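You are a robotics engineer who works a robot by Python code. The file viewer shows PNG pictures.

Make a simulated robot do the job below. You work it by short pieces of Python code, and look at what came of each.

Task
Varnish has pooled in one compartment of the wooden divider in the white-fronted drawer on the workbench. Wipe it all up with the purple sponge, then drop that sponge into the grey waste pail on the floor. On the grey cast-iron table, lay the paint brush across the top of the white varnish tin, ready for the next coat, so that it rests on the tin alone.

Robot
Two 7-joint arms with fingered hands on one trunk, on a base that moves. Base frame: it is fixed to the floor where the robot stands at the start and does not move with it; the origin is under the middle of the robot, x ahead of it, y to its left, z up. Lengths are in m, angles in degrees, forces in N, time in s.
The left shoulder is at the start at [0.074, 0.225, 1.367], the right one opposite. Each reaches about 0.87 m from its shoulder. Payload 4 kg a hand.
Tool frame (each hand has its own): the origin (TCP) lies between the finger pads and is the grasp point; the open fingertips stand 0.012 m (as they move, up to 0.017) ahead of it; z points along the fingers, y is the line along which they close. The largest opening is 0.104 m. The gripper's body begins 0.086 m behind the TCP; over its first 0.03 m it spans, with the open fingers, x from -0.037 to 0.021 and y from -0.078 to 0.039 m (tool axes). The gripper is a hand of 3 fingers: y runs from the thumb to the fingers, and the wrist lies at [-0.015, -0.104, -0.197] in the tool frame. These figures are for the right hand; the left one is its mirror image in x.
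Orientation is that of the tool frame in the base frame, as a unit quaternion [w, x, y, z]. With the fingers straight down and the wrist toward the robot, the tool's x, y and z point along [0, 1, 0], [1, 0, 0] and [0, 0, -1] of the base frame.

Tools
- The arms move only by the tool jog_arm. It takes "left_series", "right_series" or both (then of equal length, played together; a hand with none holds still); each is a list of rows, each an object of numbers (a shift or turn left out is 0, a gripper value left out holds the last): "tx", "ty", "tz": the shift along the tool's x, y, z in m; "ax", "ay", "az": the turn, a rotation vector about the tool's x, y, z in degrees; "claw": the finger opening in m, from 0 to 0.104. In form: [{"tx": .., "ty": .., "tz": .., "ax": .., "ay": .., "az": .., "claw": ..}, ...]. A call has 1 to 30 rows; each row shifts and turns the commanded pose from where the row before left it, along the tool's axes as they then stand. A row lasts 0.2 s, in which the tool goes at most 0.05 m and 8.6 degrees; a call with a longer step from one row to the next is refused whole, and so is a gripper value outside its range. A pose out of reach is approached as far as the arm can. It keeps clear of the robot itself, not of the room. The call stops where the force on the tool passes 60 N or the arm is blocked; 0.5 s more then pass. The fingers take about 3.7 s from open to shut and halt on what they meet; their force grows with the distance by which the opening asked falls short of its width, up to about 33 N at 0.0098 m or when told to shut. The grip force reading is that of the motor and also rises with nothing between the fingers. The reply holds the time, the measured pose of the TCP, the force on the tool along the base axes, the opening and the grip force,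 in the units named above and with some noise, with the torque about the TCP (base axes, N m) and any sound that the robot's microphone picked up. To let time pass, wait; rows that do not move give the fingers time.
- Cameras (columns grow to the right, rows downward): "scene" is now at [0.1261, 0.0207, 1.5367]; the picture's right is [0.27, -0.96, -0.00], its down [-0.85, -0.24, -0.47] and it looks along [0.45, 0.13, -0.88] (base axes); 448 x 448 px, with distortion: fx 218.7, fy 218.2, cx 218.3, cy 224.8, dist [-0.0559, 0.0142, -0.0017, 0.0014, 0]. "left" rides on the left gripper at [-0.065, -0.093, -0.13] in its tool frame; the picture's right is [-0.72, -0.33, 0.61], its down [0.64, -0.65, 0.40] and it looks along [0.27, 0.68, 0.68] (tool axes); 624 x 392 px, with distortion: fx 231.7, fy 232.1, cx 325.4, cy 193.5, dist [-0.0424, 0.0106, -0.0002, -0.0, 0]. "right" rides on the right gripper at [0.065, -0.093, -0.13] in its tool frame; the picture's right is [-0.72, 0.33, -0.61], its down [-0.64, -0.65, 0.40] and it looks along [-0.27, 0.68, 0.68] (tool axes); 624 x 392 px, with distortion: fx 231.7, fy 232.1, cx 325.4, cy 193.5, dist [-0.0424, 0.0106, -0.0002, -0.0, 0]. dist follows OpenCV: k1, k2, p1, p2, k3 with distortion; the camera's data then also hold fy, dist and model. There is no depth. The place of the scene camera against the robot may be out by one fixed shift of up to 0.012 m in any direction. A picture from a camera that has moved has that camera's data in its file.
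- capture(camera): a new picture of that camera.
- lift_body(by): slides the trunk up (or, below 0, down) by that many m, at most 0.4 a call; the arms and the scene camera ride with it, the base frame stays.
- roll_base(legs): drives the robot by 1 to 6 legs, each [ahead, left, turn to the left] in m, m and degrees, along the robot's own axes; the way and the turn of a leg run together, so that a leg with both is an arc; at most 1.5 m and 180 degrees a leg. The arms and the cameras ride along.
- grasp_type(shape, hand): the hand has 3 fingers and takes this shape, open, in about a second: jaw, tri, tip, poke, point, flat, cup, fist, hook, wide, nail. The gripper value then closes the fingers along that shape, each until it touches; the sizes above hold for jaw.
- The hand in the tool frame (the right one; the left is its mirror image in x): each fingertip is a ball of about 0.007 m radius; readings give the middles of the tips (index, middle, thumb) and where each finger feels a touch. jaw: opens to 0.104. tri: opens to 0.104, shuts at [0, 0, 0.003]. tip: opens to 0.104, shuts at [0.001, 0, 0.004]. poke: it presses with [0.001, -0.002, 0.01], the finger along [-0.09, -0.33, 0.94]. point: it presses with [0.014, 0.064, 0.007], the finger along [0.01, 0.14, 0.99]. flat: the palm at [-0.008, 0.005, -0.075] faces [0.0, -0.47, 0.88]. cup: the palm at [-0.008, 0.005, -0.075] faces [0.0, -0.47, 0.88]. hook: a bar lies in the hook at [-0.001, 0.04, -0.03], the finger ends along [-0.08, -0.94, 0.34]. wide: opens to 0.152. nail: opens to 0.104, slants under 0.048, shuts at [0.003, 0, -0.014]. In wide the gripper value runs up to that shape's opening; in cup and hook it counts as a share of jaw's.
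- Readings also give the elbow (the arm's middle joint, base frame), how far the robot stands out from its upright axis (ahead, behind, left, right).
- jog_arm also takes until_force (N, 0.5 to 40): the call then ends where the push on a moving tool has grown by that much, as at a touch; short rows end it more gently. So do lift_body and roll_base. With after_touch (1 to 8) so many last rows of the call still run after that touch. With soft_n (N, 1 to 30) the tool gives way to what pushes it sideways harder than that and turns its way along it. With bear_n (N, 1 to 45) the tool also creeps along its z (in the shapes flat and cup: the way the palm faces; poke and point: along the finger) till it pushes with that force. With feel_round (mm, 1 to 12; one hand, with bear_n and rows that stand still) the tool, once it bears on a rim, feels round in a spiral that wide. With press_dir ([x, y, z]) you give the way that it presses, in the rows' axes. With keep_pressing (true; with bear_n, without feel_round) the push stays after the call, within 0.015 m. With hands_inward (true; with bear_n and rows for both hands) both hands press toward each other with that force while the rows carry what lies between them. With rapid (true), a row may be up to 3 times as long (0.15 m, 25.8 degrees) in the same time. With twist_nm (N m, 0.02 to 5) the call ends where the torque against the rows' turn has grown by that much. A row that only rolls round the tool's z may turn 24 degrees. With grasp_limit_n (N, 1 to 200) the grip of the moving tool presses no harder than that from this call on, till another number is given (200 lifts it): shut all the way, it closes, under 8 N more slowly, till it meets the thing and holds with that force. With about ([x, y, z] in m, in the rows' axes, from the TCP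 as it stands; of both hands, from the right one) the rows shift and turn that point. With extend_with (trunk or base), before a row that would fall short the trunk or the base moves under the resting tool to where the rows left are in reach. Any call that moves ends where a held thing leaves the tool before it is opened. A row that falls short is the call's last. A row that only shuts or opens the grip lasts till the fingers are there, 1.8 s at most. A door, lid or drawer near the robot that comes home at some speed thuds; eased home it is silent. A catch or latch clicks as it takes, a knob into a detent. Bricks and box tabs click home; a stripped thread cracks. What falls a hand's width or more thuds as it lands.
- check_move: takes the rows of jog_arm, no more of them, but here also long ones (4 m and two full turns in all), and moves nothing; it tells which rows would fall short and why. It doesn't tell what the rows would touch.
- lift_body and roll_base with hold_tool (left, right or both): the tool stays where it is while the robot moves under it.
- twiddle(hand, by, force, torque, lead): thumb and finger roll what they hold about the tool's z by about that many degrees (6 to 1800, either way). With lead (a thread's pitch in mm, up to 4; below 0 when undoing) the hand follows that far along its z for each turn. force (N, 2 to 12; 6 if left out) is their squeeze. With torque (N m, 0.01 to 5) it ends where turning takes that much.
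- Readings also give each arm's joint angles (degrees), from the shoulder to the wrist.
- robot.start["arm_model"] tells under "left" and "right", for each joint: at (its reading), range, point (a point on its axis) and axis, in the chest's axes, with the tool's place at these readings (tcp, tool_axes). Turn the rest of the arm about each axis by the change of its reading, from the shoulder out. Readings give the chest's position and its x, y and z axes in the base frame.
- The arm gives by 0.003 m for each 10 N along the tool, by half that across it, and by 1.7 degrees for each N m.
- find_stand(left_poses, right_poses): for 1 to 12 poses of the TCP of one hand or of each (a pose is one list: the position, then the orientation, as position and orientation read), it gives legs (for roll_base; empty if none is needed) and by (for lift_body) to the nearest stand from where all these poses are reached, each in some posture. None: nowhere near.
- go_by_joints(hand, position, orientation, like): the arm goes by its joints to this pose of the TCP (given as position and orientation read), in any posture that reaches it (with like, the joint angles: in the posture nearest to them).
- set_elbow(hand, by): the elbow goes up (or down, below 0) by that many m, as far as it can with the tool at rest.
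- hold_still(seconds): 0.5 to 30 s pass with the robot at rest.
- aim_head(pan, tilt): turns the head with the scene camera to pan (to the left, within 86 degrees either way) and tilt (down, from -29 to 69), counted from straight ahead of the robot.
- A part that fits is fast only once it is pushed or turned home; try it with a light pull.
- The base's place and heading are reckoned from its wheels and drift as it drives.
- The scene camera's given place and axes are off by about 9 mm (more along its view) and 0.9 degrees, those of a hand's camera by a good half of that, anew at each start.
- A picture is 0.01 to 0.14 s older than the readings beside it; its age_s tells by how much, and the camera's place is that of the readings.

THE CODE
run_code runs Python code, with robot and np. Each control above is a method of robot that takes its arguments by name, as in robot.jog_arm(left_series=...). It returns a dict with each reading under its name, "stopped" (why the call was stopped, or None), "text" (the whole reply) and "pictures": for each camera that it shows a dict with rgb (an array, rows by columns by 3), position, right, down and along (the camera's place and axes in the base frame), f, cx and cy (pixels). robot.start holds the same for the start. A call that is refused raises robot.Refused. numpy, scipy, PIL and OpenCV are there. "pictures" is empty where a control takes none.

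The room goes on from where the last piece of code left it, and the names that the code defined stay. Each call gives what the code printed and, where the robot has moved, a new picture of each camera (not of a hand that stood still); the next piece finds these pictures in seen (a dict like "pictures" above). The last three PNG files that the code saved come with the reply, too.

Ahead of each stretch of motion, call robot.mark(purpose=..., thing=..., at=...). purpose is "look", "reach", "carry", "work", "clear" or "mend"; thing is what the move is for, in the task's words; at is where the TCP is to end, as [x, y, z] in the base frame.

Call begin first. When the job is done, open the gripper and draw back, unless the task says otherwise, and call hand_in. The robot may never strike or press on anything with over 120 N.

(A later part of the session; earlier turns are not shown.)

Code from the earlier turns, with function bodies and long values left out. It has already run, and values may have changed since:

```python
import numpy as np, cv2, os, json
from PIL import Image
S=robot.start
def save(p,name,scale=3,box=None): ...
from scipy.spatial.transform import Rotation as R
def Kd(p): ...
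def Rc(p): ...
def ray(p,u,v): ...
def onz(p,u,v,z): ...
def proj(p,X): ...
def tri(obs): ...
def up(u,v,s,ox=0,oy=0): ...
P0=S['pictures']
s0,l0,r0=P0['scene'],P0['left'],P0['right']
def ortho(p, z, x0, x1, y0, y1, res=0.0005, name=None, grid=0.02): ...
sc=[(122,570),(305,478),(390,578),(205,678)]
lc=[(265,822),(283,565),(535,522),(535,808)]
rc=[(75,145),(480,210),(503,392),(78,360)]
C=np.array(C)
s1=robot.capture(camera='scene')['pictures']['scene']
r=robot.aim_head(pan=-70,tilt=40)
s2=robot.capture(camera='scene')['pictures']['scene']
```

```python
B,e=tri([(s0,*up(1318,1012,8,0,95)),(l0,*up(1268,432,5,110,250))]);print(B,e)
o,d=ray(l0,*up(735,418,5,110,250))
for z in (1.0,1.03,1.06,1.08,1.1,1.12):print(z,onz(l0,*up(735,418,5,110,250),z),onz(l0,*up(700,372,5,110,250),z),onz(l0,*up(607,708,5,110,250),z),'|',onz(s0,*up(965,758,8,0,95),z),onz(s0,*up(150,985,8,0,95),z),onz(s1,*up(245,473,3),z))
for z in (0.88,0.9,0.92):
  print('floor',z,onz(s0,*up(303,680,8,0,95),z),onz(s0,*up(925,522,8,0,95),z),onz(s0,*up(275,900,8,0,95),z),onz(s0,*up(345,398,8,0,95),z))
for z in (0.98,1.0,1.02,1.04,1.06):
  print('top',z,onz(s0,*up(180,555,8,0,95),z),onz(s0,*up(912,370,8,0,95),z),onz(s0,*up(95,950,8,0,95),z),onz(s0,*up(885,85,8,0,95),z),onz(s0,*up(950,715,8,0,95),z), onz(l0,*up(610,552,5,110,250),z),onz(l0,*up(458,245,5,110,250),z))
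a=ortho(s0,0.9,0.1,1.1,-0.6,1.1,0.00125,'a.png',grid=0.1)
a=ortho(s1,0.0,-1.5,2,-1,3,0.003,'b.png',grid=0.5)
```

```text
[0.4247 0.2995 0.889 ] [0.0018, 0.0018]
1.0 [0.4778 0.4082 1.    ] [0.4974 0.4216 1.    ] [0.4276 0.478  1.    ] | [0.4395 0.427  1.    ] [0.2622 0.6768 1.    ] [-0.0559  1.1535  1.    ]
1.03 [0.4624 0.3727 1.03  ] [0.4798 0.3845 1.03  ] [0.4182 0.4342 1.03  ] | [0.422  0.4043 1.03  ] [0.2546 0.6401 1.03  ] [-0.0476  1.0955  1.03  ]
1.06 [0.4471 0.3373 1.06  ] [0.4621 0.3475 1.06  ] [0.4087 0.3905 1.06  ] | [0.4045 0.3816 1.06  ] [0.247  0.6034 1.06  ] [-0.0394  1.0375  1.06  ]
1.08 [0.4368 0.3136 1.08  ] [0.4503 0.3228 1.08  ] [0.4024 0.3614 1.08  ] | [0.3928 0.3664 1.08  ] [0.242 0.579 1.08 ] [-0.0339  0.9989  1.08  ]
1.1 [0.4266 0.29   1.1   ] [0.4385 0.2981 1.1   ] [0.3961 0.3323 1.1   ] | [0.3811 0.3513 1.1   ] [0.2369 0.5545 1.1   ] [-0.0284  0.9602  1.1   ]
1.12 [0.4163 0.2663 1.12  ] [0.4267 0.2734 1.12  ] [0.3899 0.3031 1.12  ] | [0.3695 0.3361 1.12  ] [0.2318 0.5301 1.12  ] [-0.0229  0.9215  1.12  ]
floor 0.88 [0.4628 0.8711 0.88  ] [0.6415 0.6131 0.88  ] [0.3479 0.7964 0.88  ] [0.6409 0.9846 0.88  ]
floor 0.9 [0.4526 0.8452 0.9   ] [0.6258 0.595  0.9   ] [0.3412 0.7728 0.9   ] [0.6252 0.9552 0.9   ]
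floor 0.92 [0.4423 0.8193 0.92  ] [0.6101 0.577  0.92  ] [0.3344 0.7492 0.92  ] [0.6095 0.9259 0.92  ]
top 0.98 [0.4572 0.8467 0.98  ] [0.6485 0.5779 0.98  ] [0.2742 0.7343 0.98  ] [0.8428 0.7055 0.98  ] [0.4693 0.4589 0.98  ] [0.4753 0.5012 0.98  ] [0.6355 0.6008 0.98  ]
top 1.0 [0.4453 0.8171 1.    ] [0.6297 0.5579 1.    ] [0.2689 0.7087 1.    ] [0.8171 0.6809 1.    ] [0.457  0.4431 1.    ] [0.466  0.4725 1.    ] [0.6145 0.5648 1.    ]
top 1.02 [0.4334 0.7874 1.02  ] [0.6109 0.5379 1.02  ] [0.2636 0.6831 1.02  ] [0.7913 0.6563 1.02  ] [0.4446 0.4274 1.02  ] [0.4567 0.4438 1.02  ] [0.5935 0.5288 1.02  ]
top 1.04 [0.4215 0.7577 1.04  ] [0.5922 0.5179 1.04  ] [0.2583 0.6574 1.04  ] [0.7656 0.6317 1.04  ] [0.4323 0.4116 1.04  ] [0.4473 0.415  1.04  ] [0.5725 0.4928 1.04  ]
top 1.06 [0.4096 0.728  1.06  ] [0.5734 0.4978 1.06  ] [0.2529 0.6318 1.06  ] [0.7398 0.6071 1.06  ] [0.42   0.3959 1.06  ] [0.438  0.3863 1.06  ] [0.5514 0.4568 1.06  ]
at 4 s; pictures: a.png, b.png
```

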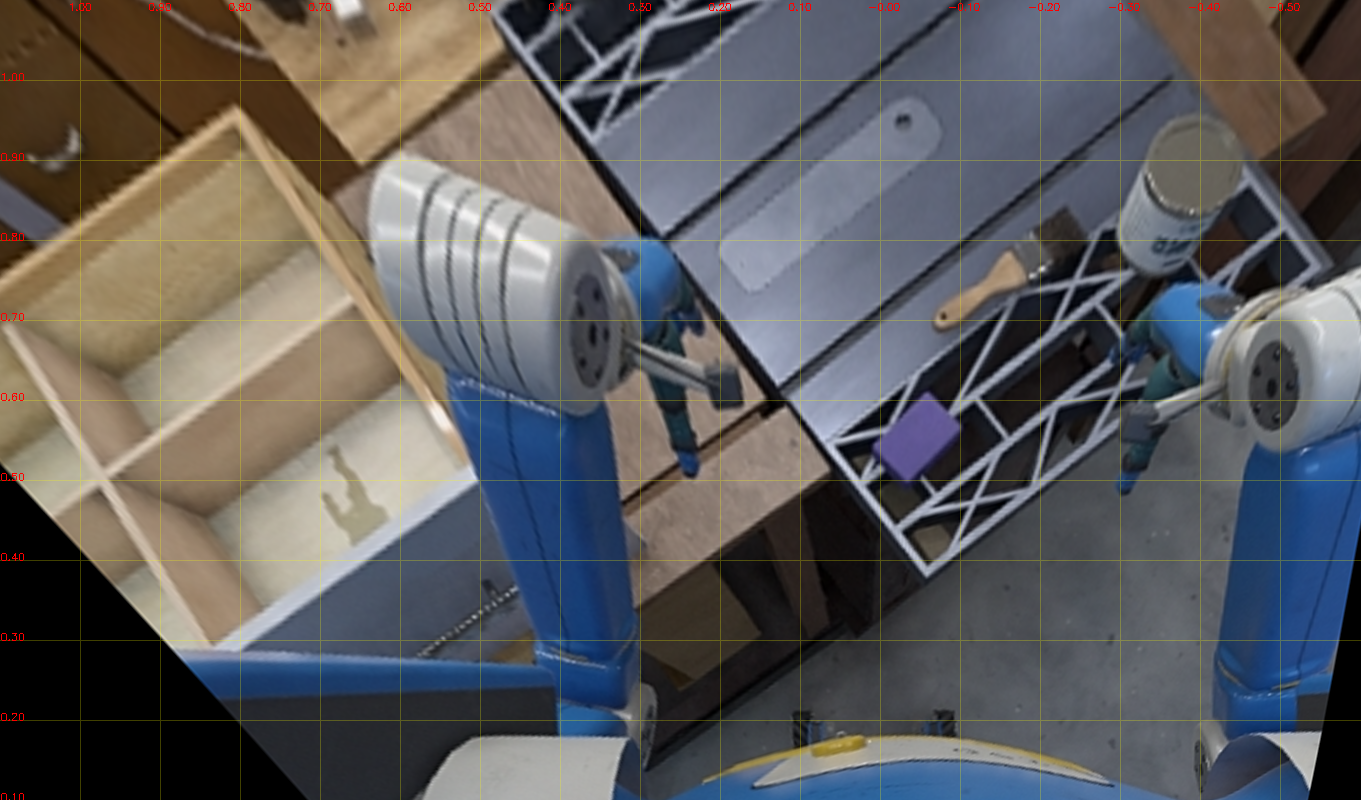

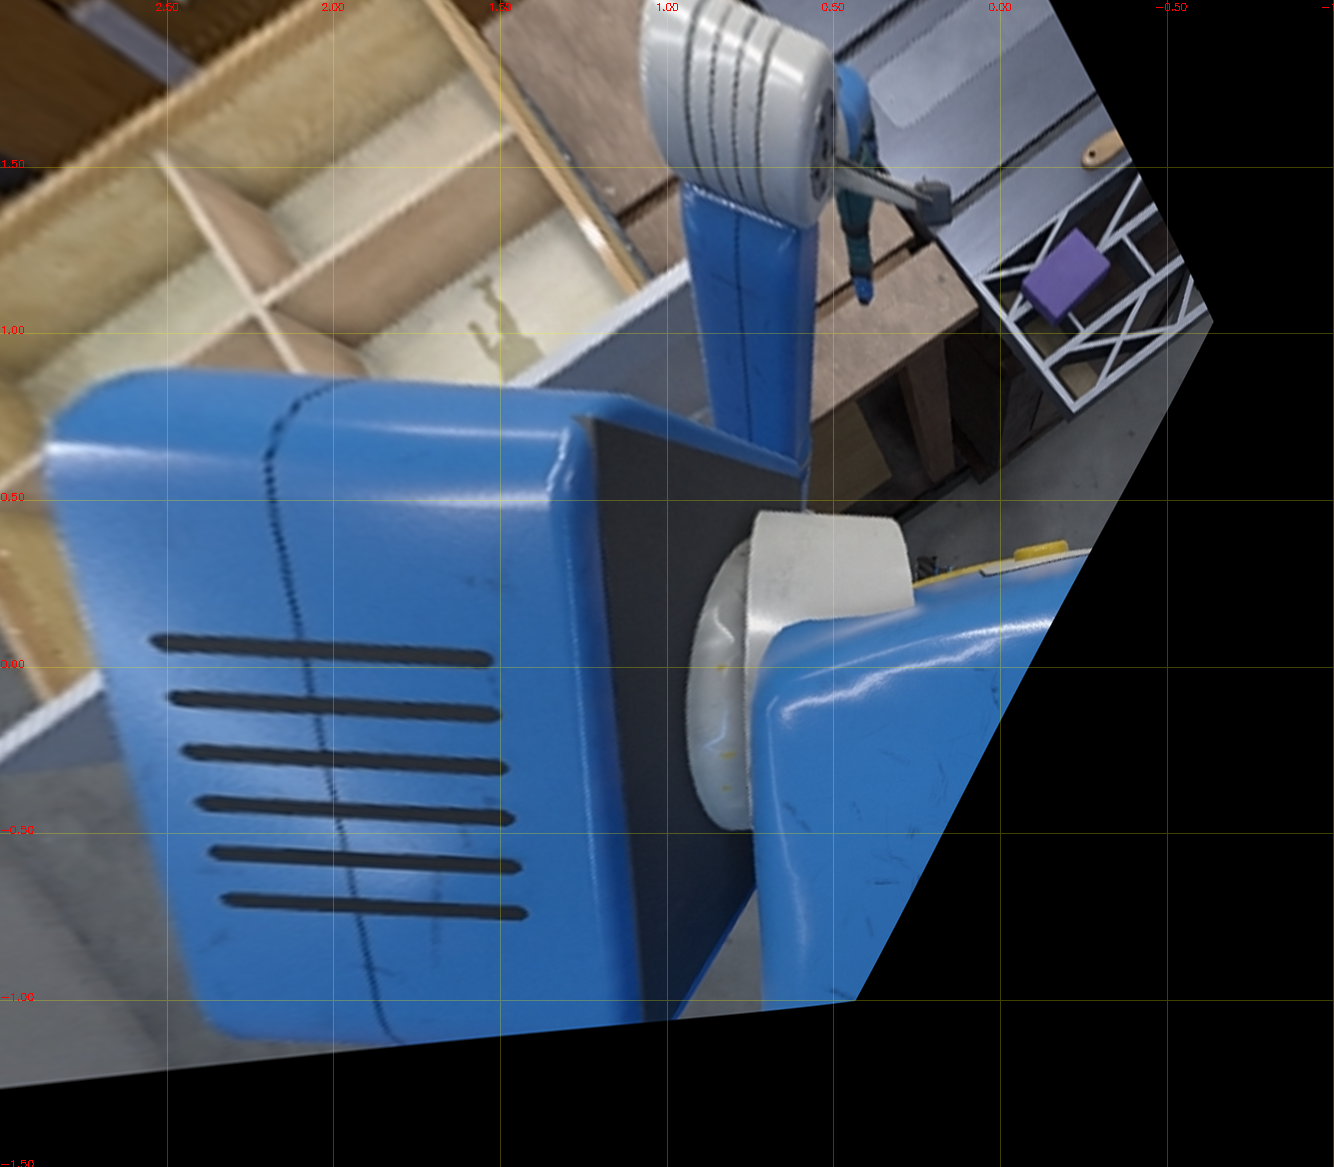

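```python
from scipy.spatial.transform import Slerp
last=r
def q2R(q): return R.from_quat([q[1],q[2],q[3],q[0]])
def R2q(Rr):
    q=Rr.as_quat(); return [float(q[3]),float(q[0]),float(q[1]),float(q[2])]
def down(yaw):
    a=np.radians(yaw); y=np.array([np.cos(a),np.sin(a),0]); z=np.array([0,0,-1.]); return R.from_matrix(np.stack([np.cross(y,z),y,z],1))
def state():
    return robot.capture(camera='scene')
def pose(r,h): return np.array(r[h+'_position'],float),q2R(r[h+'_orientation'])
def rows_from(p0,R0,ps,Rs,claws=None):
    rows=[]
    for i,(p,Rr) in enumerate(zip(ps,Rs)):
        t=R0.inv().apply(p-p0); a=(R0.inv()*Rr).as_rotvec(degrees=True)
        d=dict(tx=float(t[0]),ty=float(t[1]),tz=float(t[2]),ax=float(a[0]),ay=float(a[1]),az=float(a[2]))
        if claws is not None and claws[i] is not None: d['claw']=float(claws[i])
        rows.append(d); p0,R0=p,Rr
    return rows
def bez(P,s):
    P=[np.array(p,float) for p in P]
    while len(P)>1: P=[(1-s)*a+s*b for a,b in zip(P[:-1],P[1:])]
    return P[0]
def path(p0,R0,ctrl,R1,v=0.04,w=7.0,claw=None,c0=None,nmin=3):
    # smooth Bezier path through control points, eased at both ends
    P=[p0]+[np.array(c,float) for c in ctrl]
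    ss=np.linspace(0,1,400); pts=np.array([bez(P,s) for s in ss]); L=np.r_[0,np.cumsum(np.linalg.norm(np.diff(pts,axis=0),axis=1))]
    ang=np.degrees((R0.inv()*R1).magnitude())
    n=int(max(nmin,np.ceil(max(L[-1]/v,ang/w)*1.34)))
    t=np.linspace(0,1,n+1)[1:]; a=0.25
    e=np.where(t<a,t*t/(2*a),np.where(t>1-a,(1-a)-(1-t)**2/(2*a),t-a/2))/(1-a)
    ps=[np.array([np.interp(x*L[-1],L,pts[:,k]) for k in range(3)]) for x in e]
    sl=Slerp([0,1],R.concatenate([R0,R1])); Rs=[sl(min(1,x)) for x in e]
    cl=None
    if claw is not None: cl=[claw]*n
    return rows_from(p0,R0,ps,Rs,cl)
def brief(r,h='right'):
    for k in ['stopped','t',h+'_position',h+'_orientation',h+'_wrist_force',h+'_wrist_torque',h+'_opening',h+'_gripper_force',h+'_fingertips',h+'_joint angles',h+'_elbow','robot x, y, heading','chest position']:
        print(k,r.get(k))
    known=set(S.keys())
    for k in r:
        if k not in known: print('**',k,r[k])
st=state(); print(st.keys())
p,Rr=pose(last,'right')
rows=path(p,Rr,[[0.53,-0.06,1.08],[0.544,-0.04,1.0]],down(46.3),claw=0.088)
print(len(rows)); print(robot.check_move(right_series=rows+[{'tz':0.08}])['text'])
```

```text
dict_keys(['stopped', 'text', 'taken', 'pictures'])
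9
every row is in reach
right fingertips at the last pose, as now bent (base frame): [[0.579, 0.006, 0.918], [0.592, -0.005, 0.917], [0.502, -0.082, 0.919]]
at 4 s; pictures: scene
```

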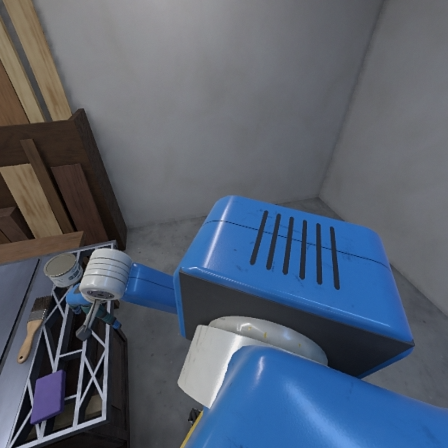

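```python
robot.mark(purpose='reach',thing='purple sponge',at=[0.544,-0.04,0.922])
robot.aim_head(pan=5,tilt=55)
rows=path(p,Rr,[[0.53,-0.06,1.07],[0.544,-0.04,0.975]],down(46.3),claw=0.088)
last=robot.jog_arm(right_series=rows); brief(last)
print(last['pictures'].keys())
def cap(c): return robot.capture(camera=c)['pictures'][c]
r1=cap('right'); l1=cap('left'); s3=cap('scene'); st1=last
save(r1,'r.png',2);save(l1,'l.png',2);save(s3,'s.png',3)
```

```text
stopped None
t 8.9
right_position [0.5432, -0.0412, 0.9772]
right_orientation [-0.001, 0.372, 0.928, -0.002]
right_wrist_force [-0.1, -0.5, 1.1]
right_wrist_torque [-0.01, 0.01, -0.05]
right_opening 0.0858
right_gripper_force 0.1
right_fingertips [[0.0057, 0.0509, 0.0035], [-0.0118, 0.051, 0.0043], [-0.0003, -0.0524, 0.0031]]
right_joint angles [22.0, 17.8, -25.9, 100.4, 33.4, -73.6, -9.7]
right_elbow [0.2212, -0.3, 1.0918]
robot x, y, heading [-0.0034, 0.0007, 0.2]
chest position [0.0021, 0.0006, 1.3671]
** right joints allow a turn about the tool's z of [70.0, -170.0]
dict_keys([])
at 9 s; pictures: scene, right, r.png, l.png, s.png
```

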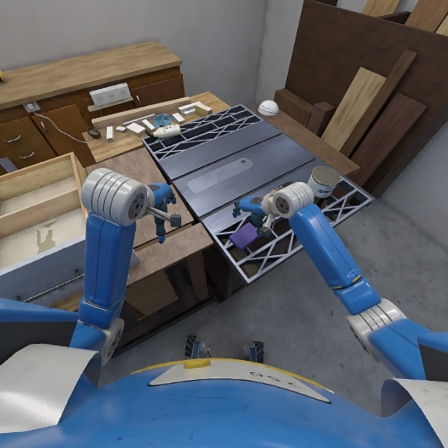

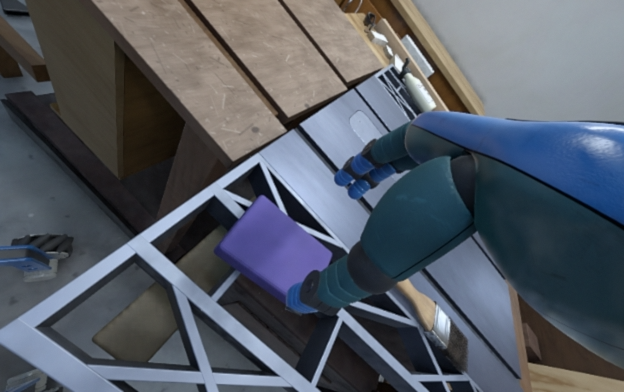

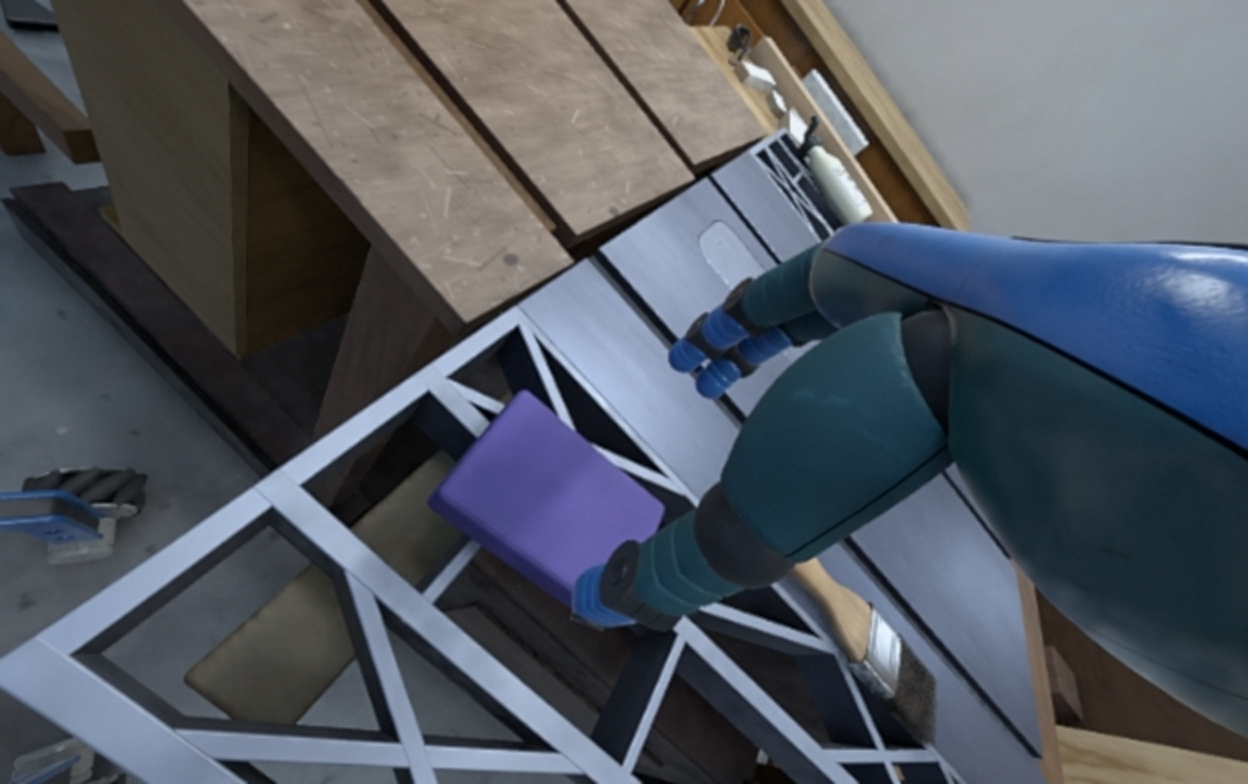

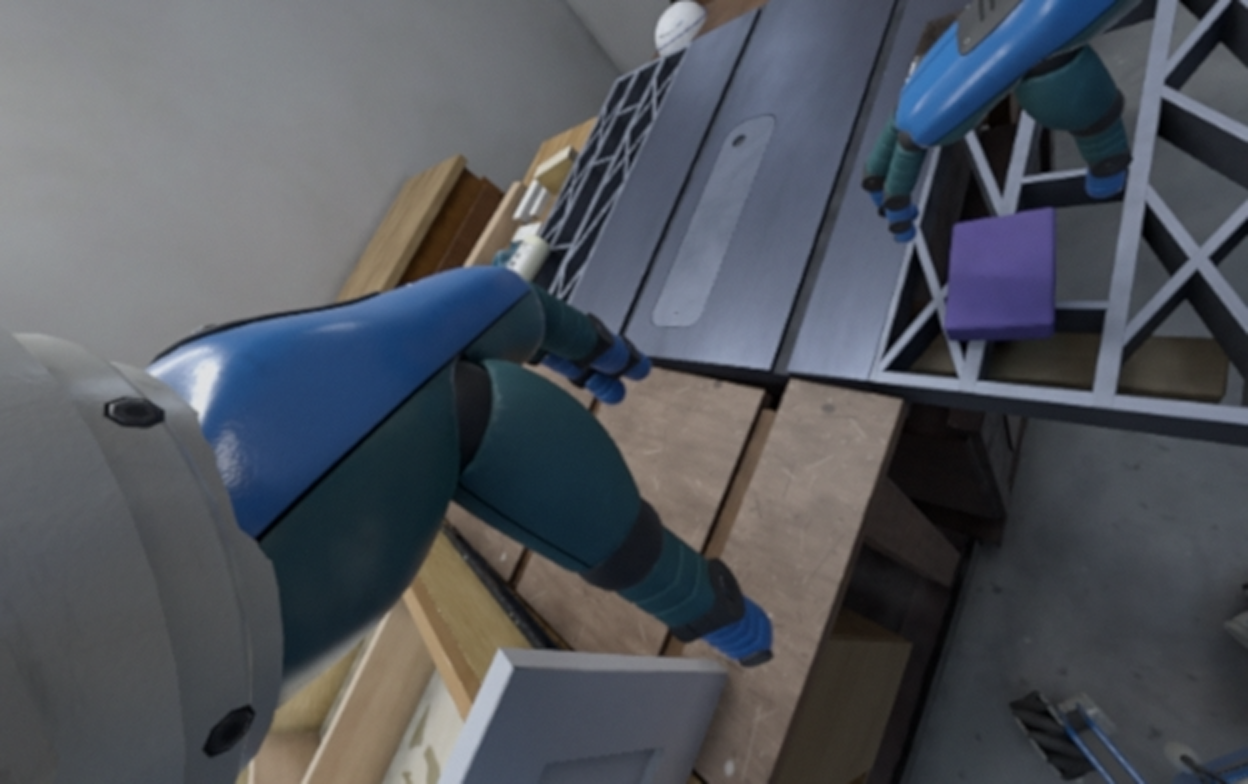

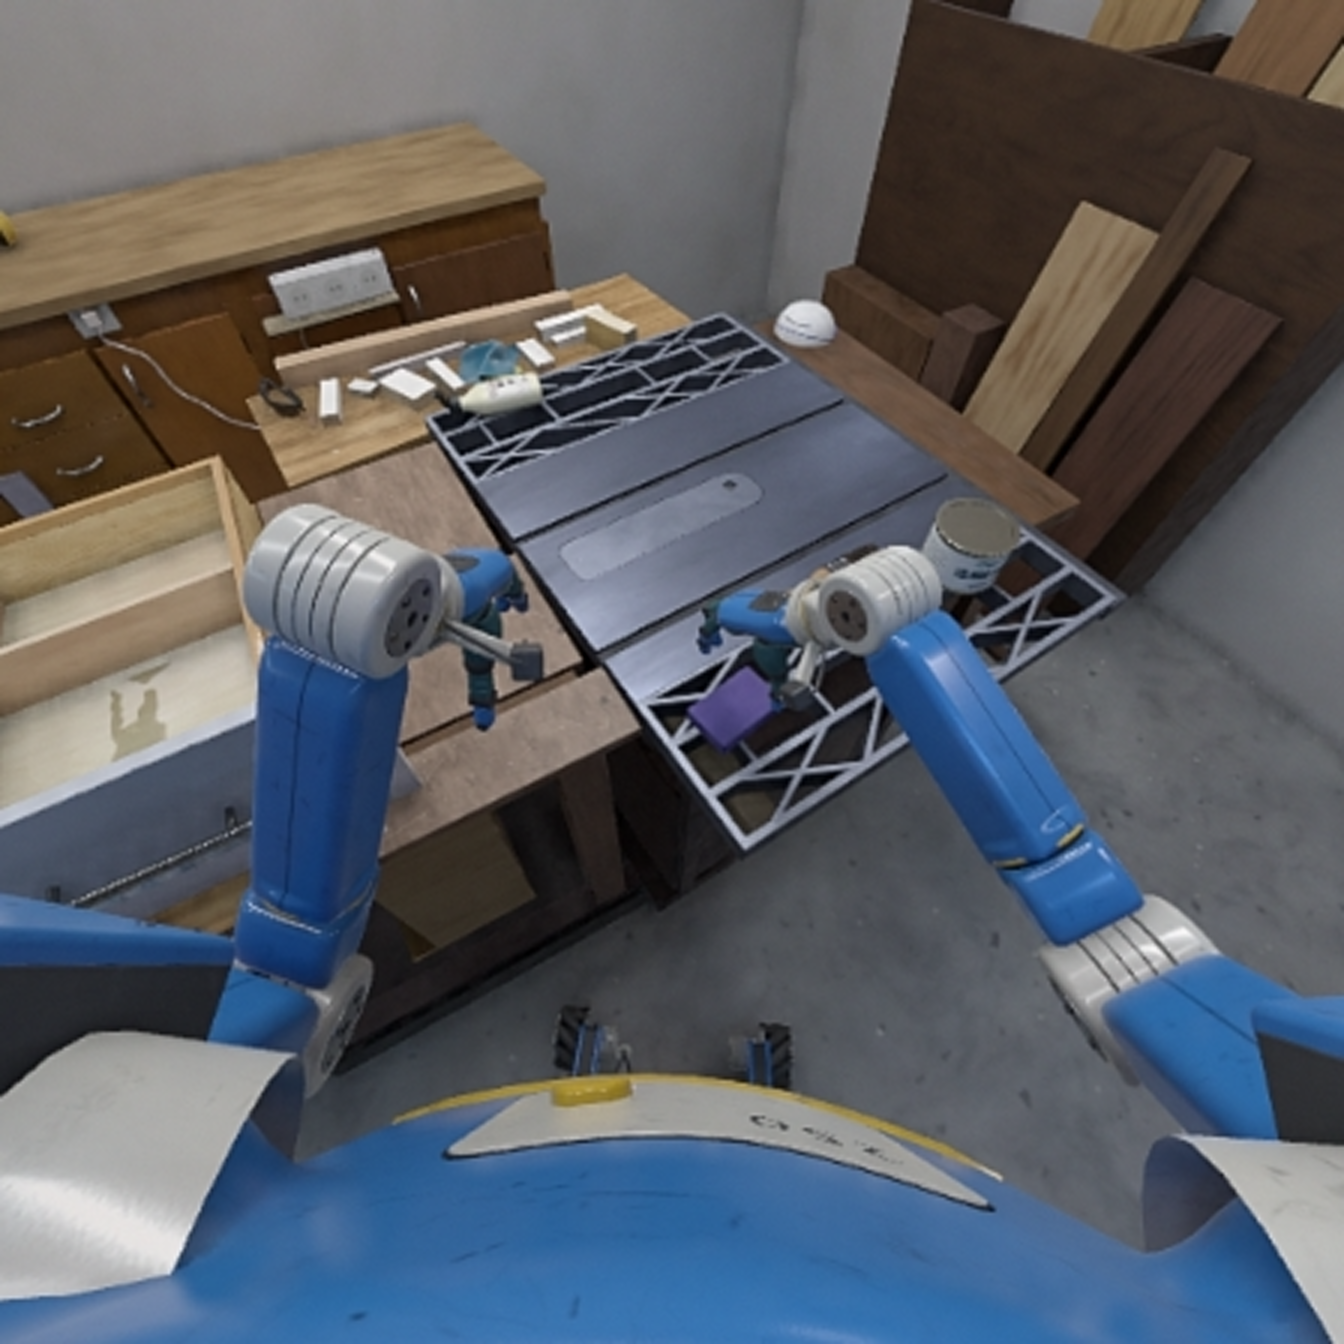

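```python
a=np.hstack([ortho(s,0.905,0.35,0.65,0.55,0.8,0.0006,grid=0.05) for s in (s0,s1,s3)]);Image.fromarray(a).save('a.png')
def tips(r,h='right'):
    p,Rr=pose(r,h); return p+Rr.apply(r[h+'_fingertips'])
def draw(p,pts,name,scale,box,lines=None):
    im=p['rgb'][box[1]:box[3],box[0]:box[2]]
    im=cv2.resize(np.ascontiguousarray(im),None,fx=scale,fy=scale,interpolation=cv2.INTER_CUBIC)
    f=lambda X:[(int(round((u-box[0]+.5)*scale-.5)),int(round((v-box[1]+.5)*scale-.5))) for u,v in proj(p,X)]
    if pts is not None:
        for q in f(pts): cv2.circle(im,q,3,(255,0,0),-1)
    for L in lines or []:
        q=f(L)
        for a,b in zip(q[:-1],q[1:]): cv2.line(im,a,b,(0,255,0),1)
    Image.fromarray(im).save(name)
draw(r1,np.vstack([C,tips(st1)]),'r.png',5,(110,140,390,330))
draw(l1,np.vstack([C,tips(st1)]),'l.png',7,(420,70,600,210))
```

```text
at 9 s; pictures: a.png, r.png, l.png
```

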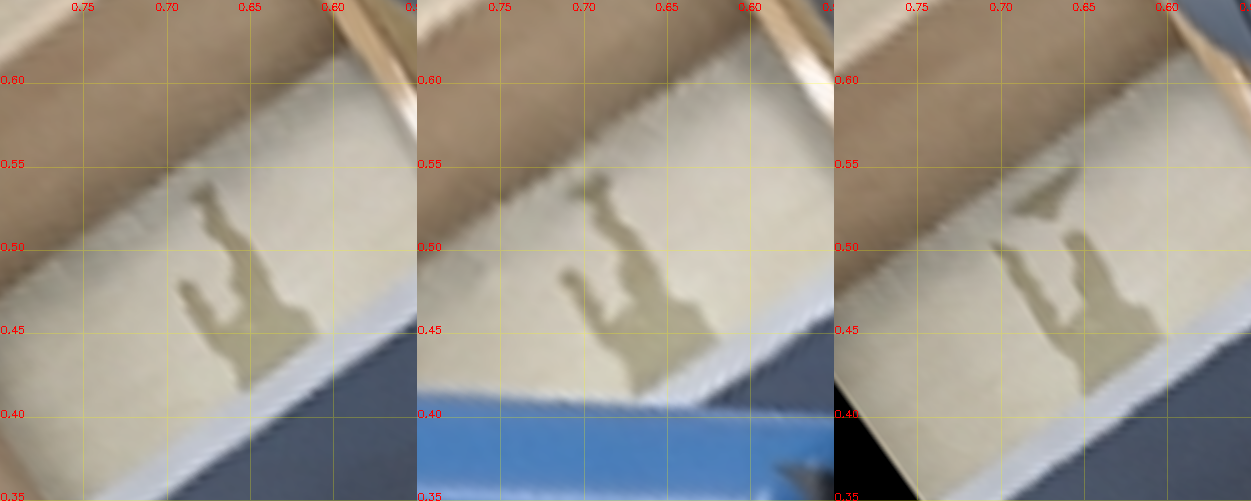

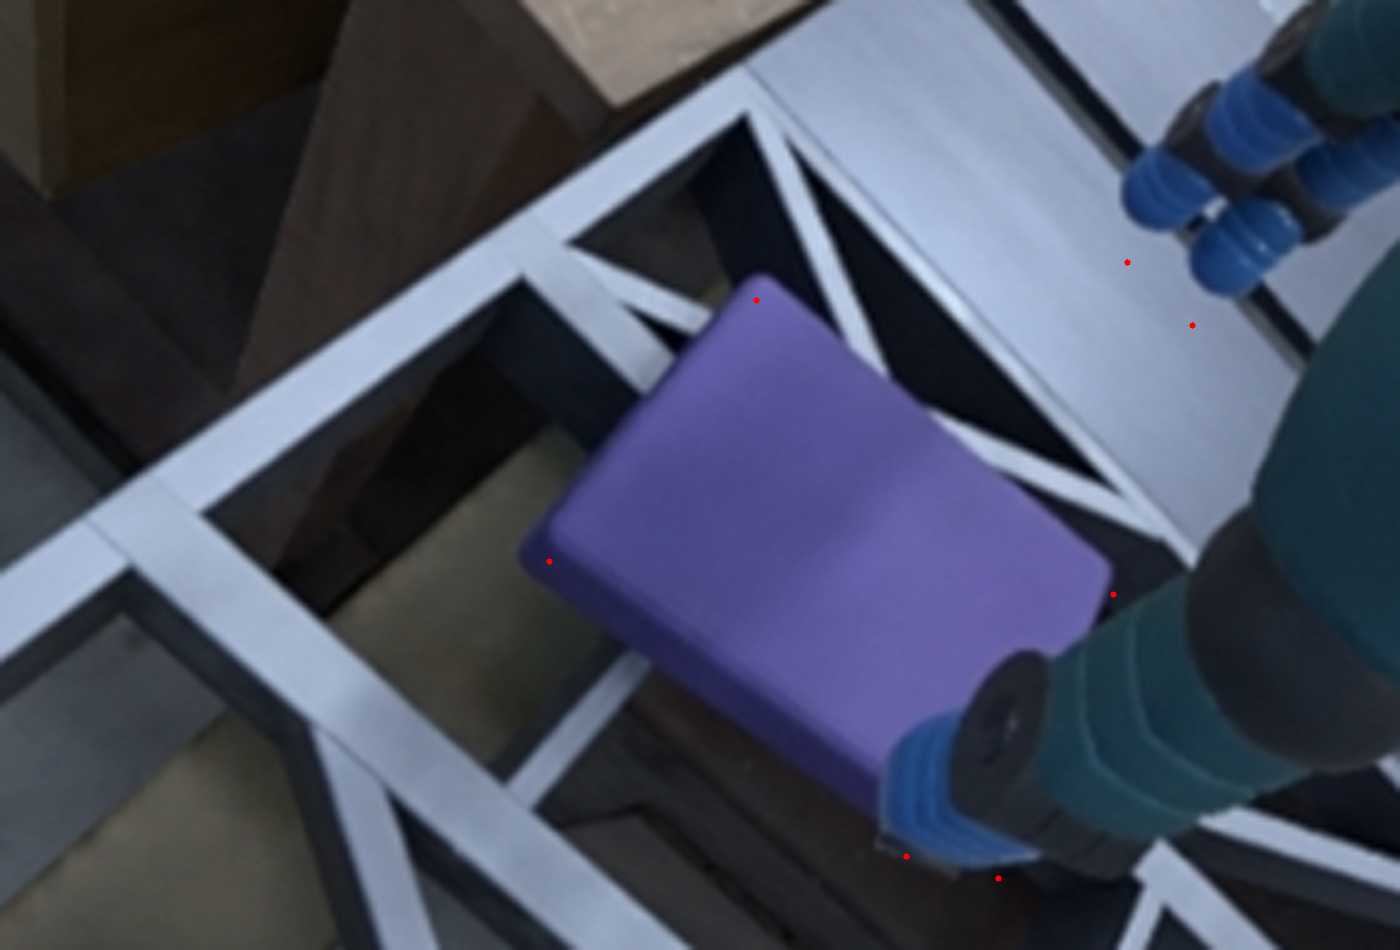

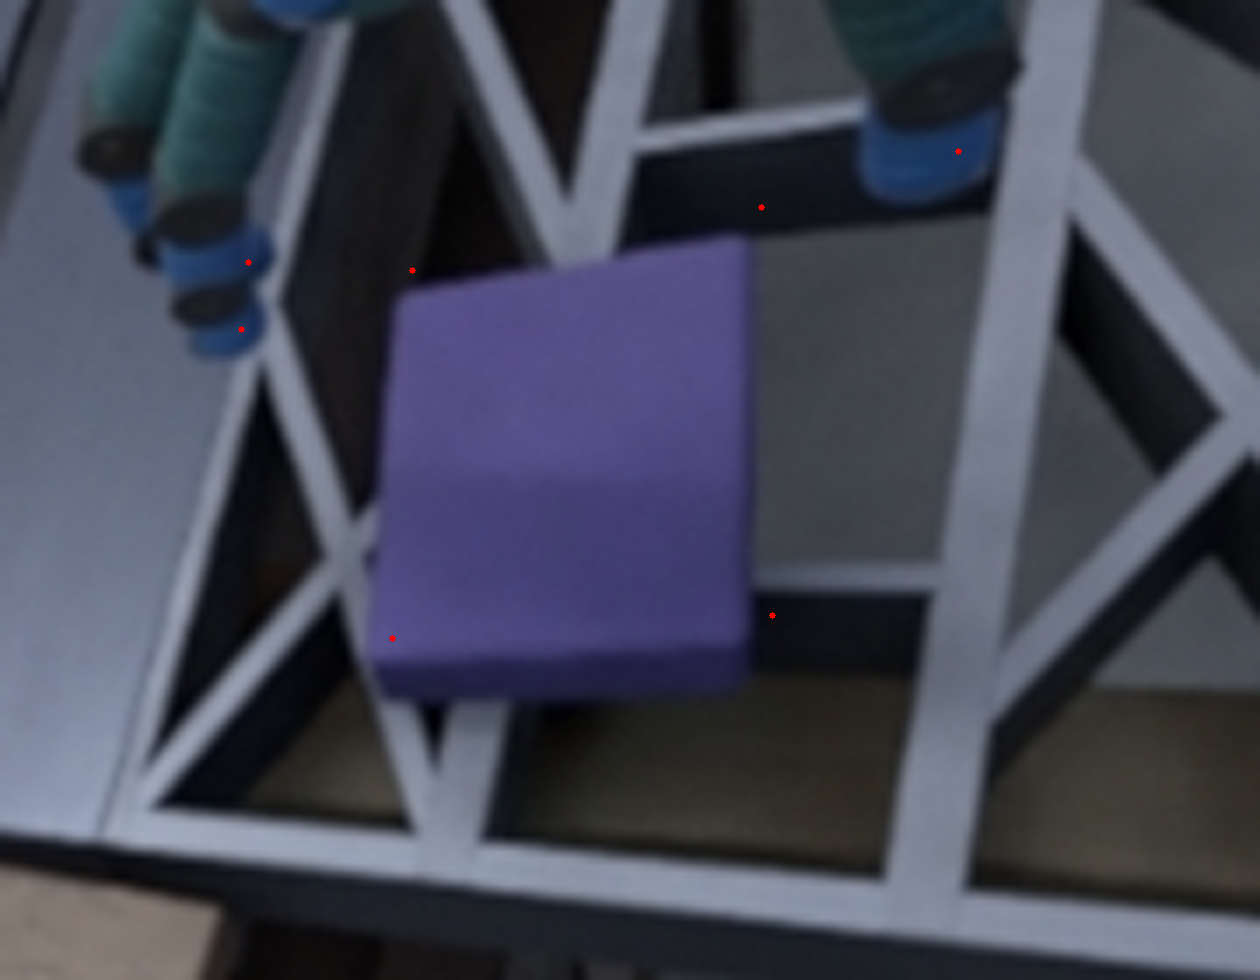

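```python
views={'r0':(r0,'right'),'r1':(r1,'right'),'l0':(l0,'left'),'l1':(l1,'left'),'s0':(s0,'scene'),'s1':(s1,'scene'),'s2':(s2,'scene'),'s3':(s3,'scene')}
box=(0.36,0.86,-0.36,0.14)
O={k:ortho(v[0],0.902,*box,0.001,grid=0.05) for k,v in views.items()}
Image.fromarray(np.vstack([np.hstack([O['r0'],O['r1'],O['l0']]),np.hstack([O['s0'],O['s1'],O['s2']])])).save('a.png')
```

```text
at 9 s; pictures: a.png
```

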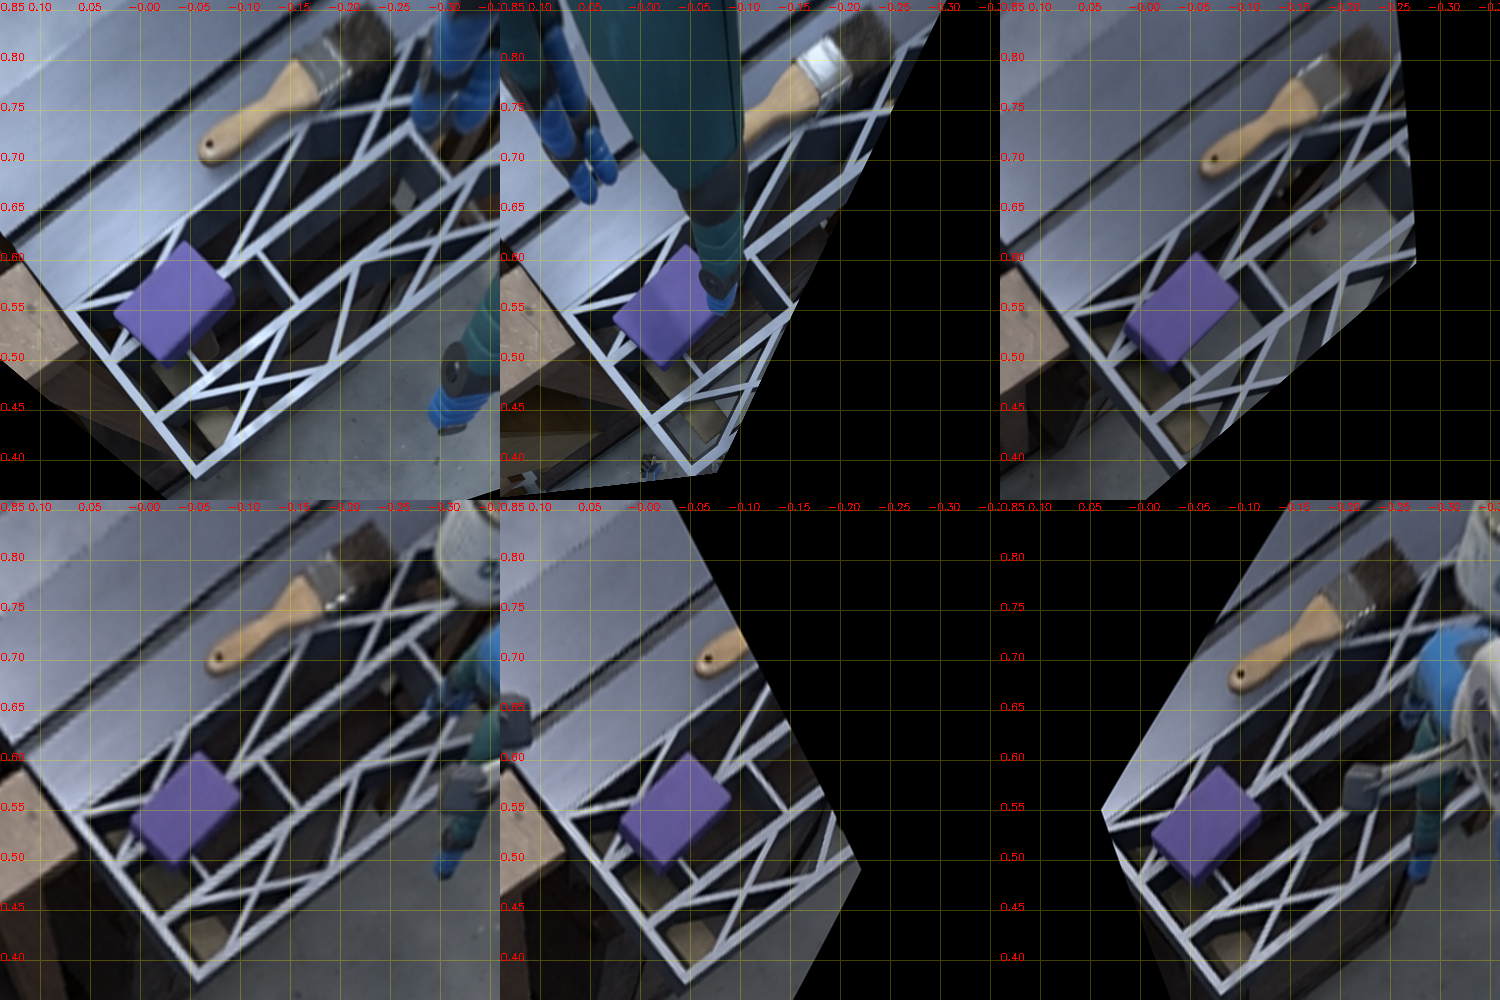

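```python
from scipy.optimize import least_squares
def corr(p,e):
    q=dict(p); M=Rc(p); U,_,Vt=np.linalg.svd(M); M=U@Vt
    q['position']=np.array(p['position'])+M@e[:3]
    if len(e)>6: q['position']=q['position']+R.from_euler('z',p.get('hd',0),degrees=True).apply(e[6:9])
    M=M@R.from_rotvec(e[3:6]).as_matrix(); q['right'],q['down'],q['along']=M.T
    return q
def patch(p,c,h,z=0.902,res=0.0005):
    im=ortho(p,z,c[0]-h+1e-6,c[0]+h,c[1]-h+1e-6,c[1]+h,res,grid=0)
    return cv2.GaussianBlur(im[...,1].astype('f4'),(0,0),2)
# junctions as seen in s0 top view
J={'corner':(198,978),'e1':(163,922),'e2':(119,862),'e3':(82,817),'x1':(262,885),'t1':(261,757),'t2':(298,809),'t3':(207,880),'v1':(335,872),'v2':(358,772),'x2':(385,617),'v3':(306,632),'v4':(182,738),'t4':(412,643),'slot':(35,757)}
J={k:np.array([0.86-(v[1]-500)*.001,0.14-v[0]*.001]) for k,v in J.items()}
J['hole']=onz(s0,*up(848,407,3),.902)[:2]
J['slot2']=onz(s0,*up(622,437,3),.902)[:2]
J['far1']=onz(s0,*up(585,365,3),.902)[:2]
J['ins']=onz(s0,*up(672,470,3),.902)[:2]
obs=[]
for n,c in J.items():
    T=patch(s0,c,0.02)
    out=[]
    for k,(p,cam) in views.items():
        if k=='l1':continue
        I=patch(p,c,0.05)
        m=cv2.matchTemplate(I,T,cv2.TM_CCOEFF_NORMED); _,mx,_,loc=cv2.minMaxLoc(m)
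        d=np.array([-(loc[1]-60)*.0005,-(loc[0]-60)*.0005])
        uv=proj(p,[*(c+d),.902])[0]
        H,W=p['rgb'].shape[:2]
        if mx>0.8 and 8<uv[0]<W-8 and 8<uv[1]<H-8 and np.abs(d).max()<0.029:
            obs.append((n,k,uv)); out.append('%s %.2f (%.1f,%.1f)'%(k,mx,*(d*1000)))
    print(n,out)
# sponge top corners
for i in range(4):
    obs+= [('sp%d'%i,'s0',np.array(up(*sc[i],8,240,140))),('sp%d'%i,'l0',np.array(up(*lc[i],5,420,0))),('sp%d'%i,'r0',np.array(up(*rc[i],5,120,80)))]
for i,q in {0:(762,272),1:(1113,572),3:(548,530)}.items(): obs.append(('sp%d'%i,'r1',np.array(up(*q,5,110,140))))
tipobs=[('r1',tips(st1)[0],up(1155,195,5,110,140)),('r1',tips(st1)[1],up(1227,260,5,110,140)),('l1',tips(st1)[0],up(222,328,7,420,70))]
names=list(J)+['sp%d'%i for i in range(4)]
def unpack(x): return {'right':x[0:6],'left':x[6:12],'scene':x[12:21]},x[21],x[22],x[23:].reshape(-1,2)
def res(x,usetips):
    E,h,hs,XY=unpack(x); V={k:corr(p,E[c]) for k,(p,c) in views.items()}; out=[]
    for n,k,uv in obs:
        sp=n.startswith('sp')
        out+=list((proj(V[k],[*XY[names.index(n)],hs if sp else h])[0]-uv)/(0.8 if sp else 0.5))
    if usetips:
        for k,X,uv in tipobs: out+=list((proj(V[k],X)[0]-uv)/3)
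    out+=list(x[0:3]/.003)+list(x[3:6]/.005)+list(x[6:9]/.003)+list(x[9:12]/.005)+list(x[12:15]/.006)+list(x[15:18]/.009)+list(x[18:21]/.005)
    return np.array(out)
x0=np.r_[np.zeros(21),.902,.92,np.array(list(J.values())).ravel(),C[:,:2].ravel()]
for ut in (1,0):
    f=least_squares(res,x0,args=(ut,),loss='soft_l1',x_scale=.003)
    E,h,hs,XY=unpack(f.x); cov=np.linalg.inv(f.jac.T@f.jac)
    print(E,h,hs,np.sqrt(np.diag(cov))[:23],XY[-4:],XY[-4:].mean(0),np.median(np.abs(f.fun)))
draw(corr(r1,E['right']),np.vstack([np.c_[XY[-4:],[hs]*4],np.c_[XY[-4:],[h]*4],tips(st1)]),'r.png',5,(110,140,390,330))
draw(corr(l1,E['left']),np.vstack([np.c_[XY[-4:],[hs]*4],np.c_[XY[-4:],[h]*4],tips(st1)]),'l.png',7,(420,70,600,210))
```

```text
corner ['r0 0.97 (3.0,2.0)', 's0 1.00 (0.0,0.0)', 's1 0.98 (-2.0,12.5)', 's2 0.98 (-13.0,-23.0)', 's3 0.99 (2.5,-3.5)']
e1 ['r0 0.98 (4.0,3.5)', 'r1 0.95 (3.0,7.5)', 'l0 0.96 (2.5,9.5)', 's0 1.00 (0.0,0.0)', 's1 0.99 (-2.0,12.5)', 's2 0.98 (-13.5,-23.5)', 's3 0.99 (2.5,-3.5)']
e2 ['r0 0.97 (5.0,4.5)', 'r1 0.97 (3.0,8.0)', 'l0 0.98 (1.5,8.5)', 's0 1.00 (0.0,0.0)', 's1 0.98 (-1.5,12.5)', 's3 0.99 (2.5,-3.5)']
e3 ['r0 0.93 (6.5,5.5)', 'r1 0.92 (3.5,8.0)', 'l0 0.99 (0.5,7.5)', 's0 1.00 (0.0,0.0)', 's1 0.99 (-1.0,12.5)', 's3 0.99 (3.0,-3.5)']
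x1 ['r0 0.98 (5.5,1.0)', 'l0 0.88 (2.0,10.0)', 's0 1.00 (0.0,0.0)', 's1 0.99 (-2.0,12.5)', 's2 0.99 (-13.0,-23.5)', 's3 0.99 (2.5,-3.5)']
t1 ['r0 0.99 (8.0,2.5)', 'l0 0.97 (-1.5,10.5)', 's0 1.00 (0.0,0.0)', 's1 0.98 (-2.5,12.5)', 's2 0.99 (-15.0,-23.0)']
t2 ['r0 0.99 (6.5,1.0)', 'l0 0.89 (-0.5,10.5)', 's0 1.00 (0.0,0.0)', 's1 0.98 (-3.0,12.5)', 's2 0.99 (-14.0,-23.0)', 's3 0.99 (2.5,-3.5)']
t3 ['r0 0.97 (5.0,2.5)', 'r1 0.96 (3.0,7.5)', 'l0 0.92 (1.5,9.0)', 's0 1.00 (0.0,0.0)', 's1 0.99 (-2.0,12.0)', 's2 0.98 (-13.5,-23.5)', 's3 0.97 (2.5,-3.5)']
v1 ['r0 0.97 (5.5,-0.5)', 's0 1.00 (0.0,0.0)', 's1 0.98 (-2.0,11.5)', 's2 0.96 (-12.5,-23.5)', 's3 0.99 (3.0,-4.0)']
v2 ['r0 0.99 (7.5,0.0)', 's0 1.00 (0.0,0.0)']
x2 ['r0 0.99 (10.5,0.0)', 'r1 0.87 (2.5,8.0)', 'l0 0.98 (-4.5,12.0)', 's0 1.00 (0.0,0.0)', 's2 0.94 (-16.5,-22.5)']
v3 ['r0 0.89 (13.5,0.0)', 'r1 0.85 (6.0,5.5)', 'l0 0.96 (-4.5,10.5)', 's0 1.00 (0.0,0.0)', 's2 0.98 (-16.0,-23.5)']
v4 ['r0 0.94 (9.0,3.5)', 'r1 0.93 (3.0,8.5)', 'l0 0.97 (-2.5,9.5)', 's0 1.00 (0.0,0.0)', 's1 0.98 (-1.5,11.5)', 's2 0.96 (-15.0,-24.0)', 's3 0.98 (2.5,-3.5)']
t4 ['r0 0.83 (10.5,0.0)', 's0 1.00 (0.0,0.0)']
slot ['r0 0.91 (7.5,6.0)', 'r1 0.90 (3.5,8.5)', 'l0 0.99 (0.0,7.0)', 's0 1.00 (0.0,0.0)', 's1 0.95 (-1.0,13.0)', 's3 0.99 (3.0,-3.5)']
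hole ['r0 0.98 (13.0,6.5)', 'l0 0.96 (-8.0,7.0)', 's0 1.00 (0.0,0.0)', 's3 0.97 (3.0,-4.0)']
slot2 ['s0 1.00 (0.0,0.0)']
far1 ['r1 0.91 (7.0,15.5)', 's0 1.00 (0.0,0.0)', 's1 0.99 (2.5,13.5)', 's3 0.99 (1.0,-4.5)']
ins ['r1 0.98 (5.5,12.5)', 'l0 0.98 (-3.0,6.0)', 's0 1.00 (0.0,0.0)', 's1 0.86 (-6.5,5.5)', 's3 0.97 (1.5,-4.0)']
{'right': array([-0.0052,  0.0081,  0.0036, -0.0094, -0.0003,  0.0052]), 'left': array([-0.0018,  0.0034, -0.0056,  0.0018,  0.0019,  0.0026]), 'scene': array([ 0.0011, -0.0011, -0.0146, -0.009 , -0.0023,  0.0087, -0.0012,  0.0082,  0.0036])} 0.8843479190589328 0.9083033813900193 [0.0014 0.0014 0.002  0.0026 0.0027 0.0023 0.0021 0.0017 0.0021 0.0031 0.0036 0.0031 0.0013 0.0032 0.0018 0.0024 0.0028 0.0018 0.002  0.0012 0.004
 0.0035 0.0036] [[ 0.5318  0.0145]
 [ 0.6005 -0.0544]
 [ 0.5548 -0.0979]
 [ 0.4868 -0.0295]] [ 0.5435 -0.0418] 0.22261534943618244
{'right': array([-0.0039,  0.0067,  0.0019, -0.0092, -0.0008,  0.0042]), 'left': array([-0.003 ,  0.0027, -0.0071,  0.0016,  0.0017,  0.0017]), 'scene': array([ 0.0013, -0.0014, -0.0149, -0.0093, -0.003 ,  0.0083, -0.0009,  0.0081,  0.0052])} 0.8871460854744242 0.9110702984745511 [0.0024 0.0019 0.0028 0.0026 0.0028 0.0025 0.0028 0.002  0.0029 0.0032 0.0037 0.0031 0.0013 0.0032 0.0019 0.0024 0.0029 0.0018 0.0021 0.0012 0.0051
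 0.0047 0.0047] [[ 0.5314  0.0147]
 [ 0.6001 -0.0539]
 [ 0.5545 -0.0975]
 [ 0.4866 -0.0292]] [ 0.5431 -0.0415] 0.21839254463839097
at 9 s; pictures: r.png, l.png
```

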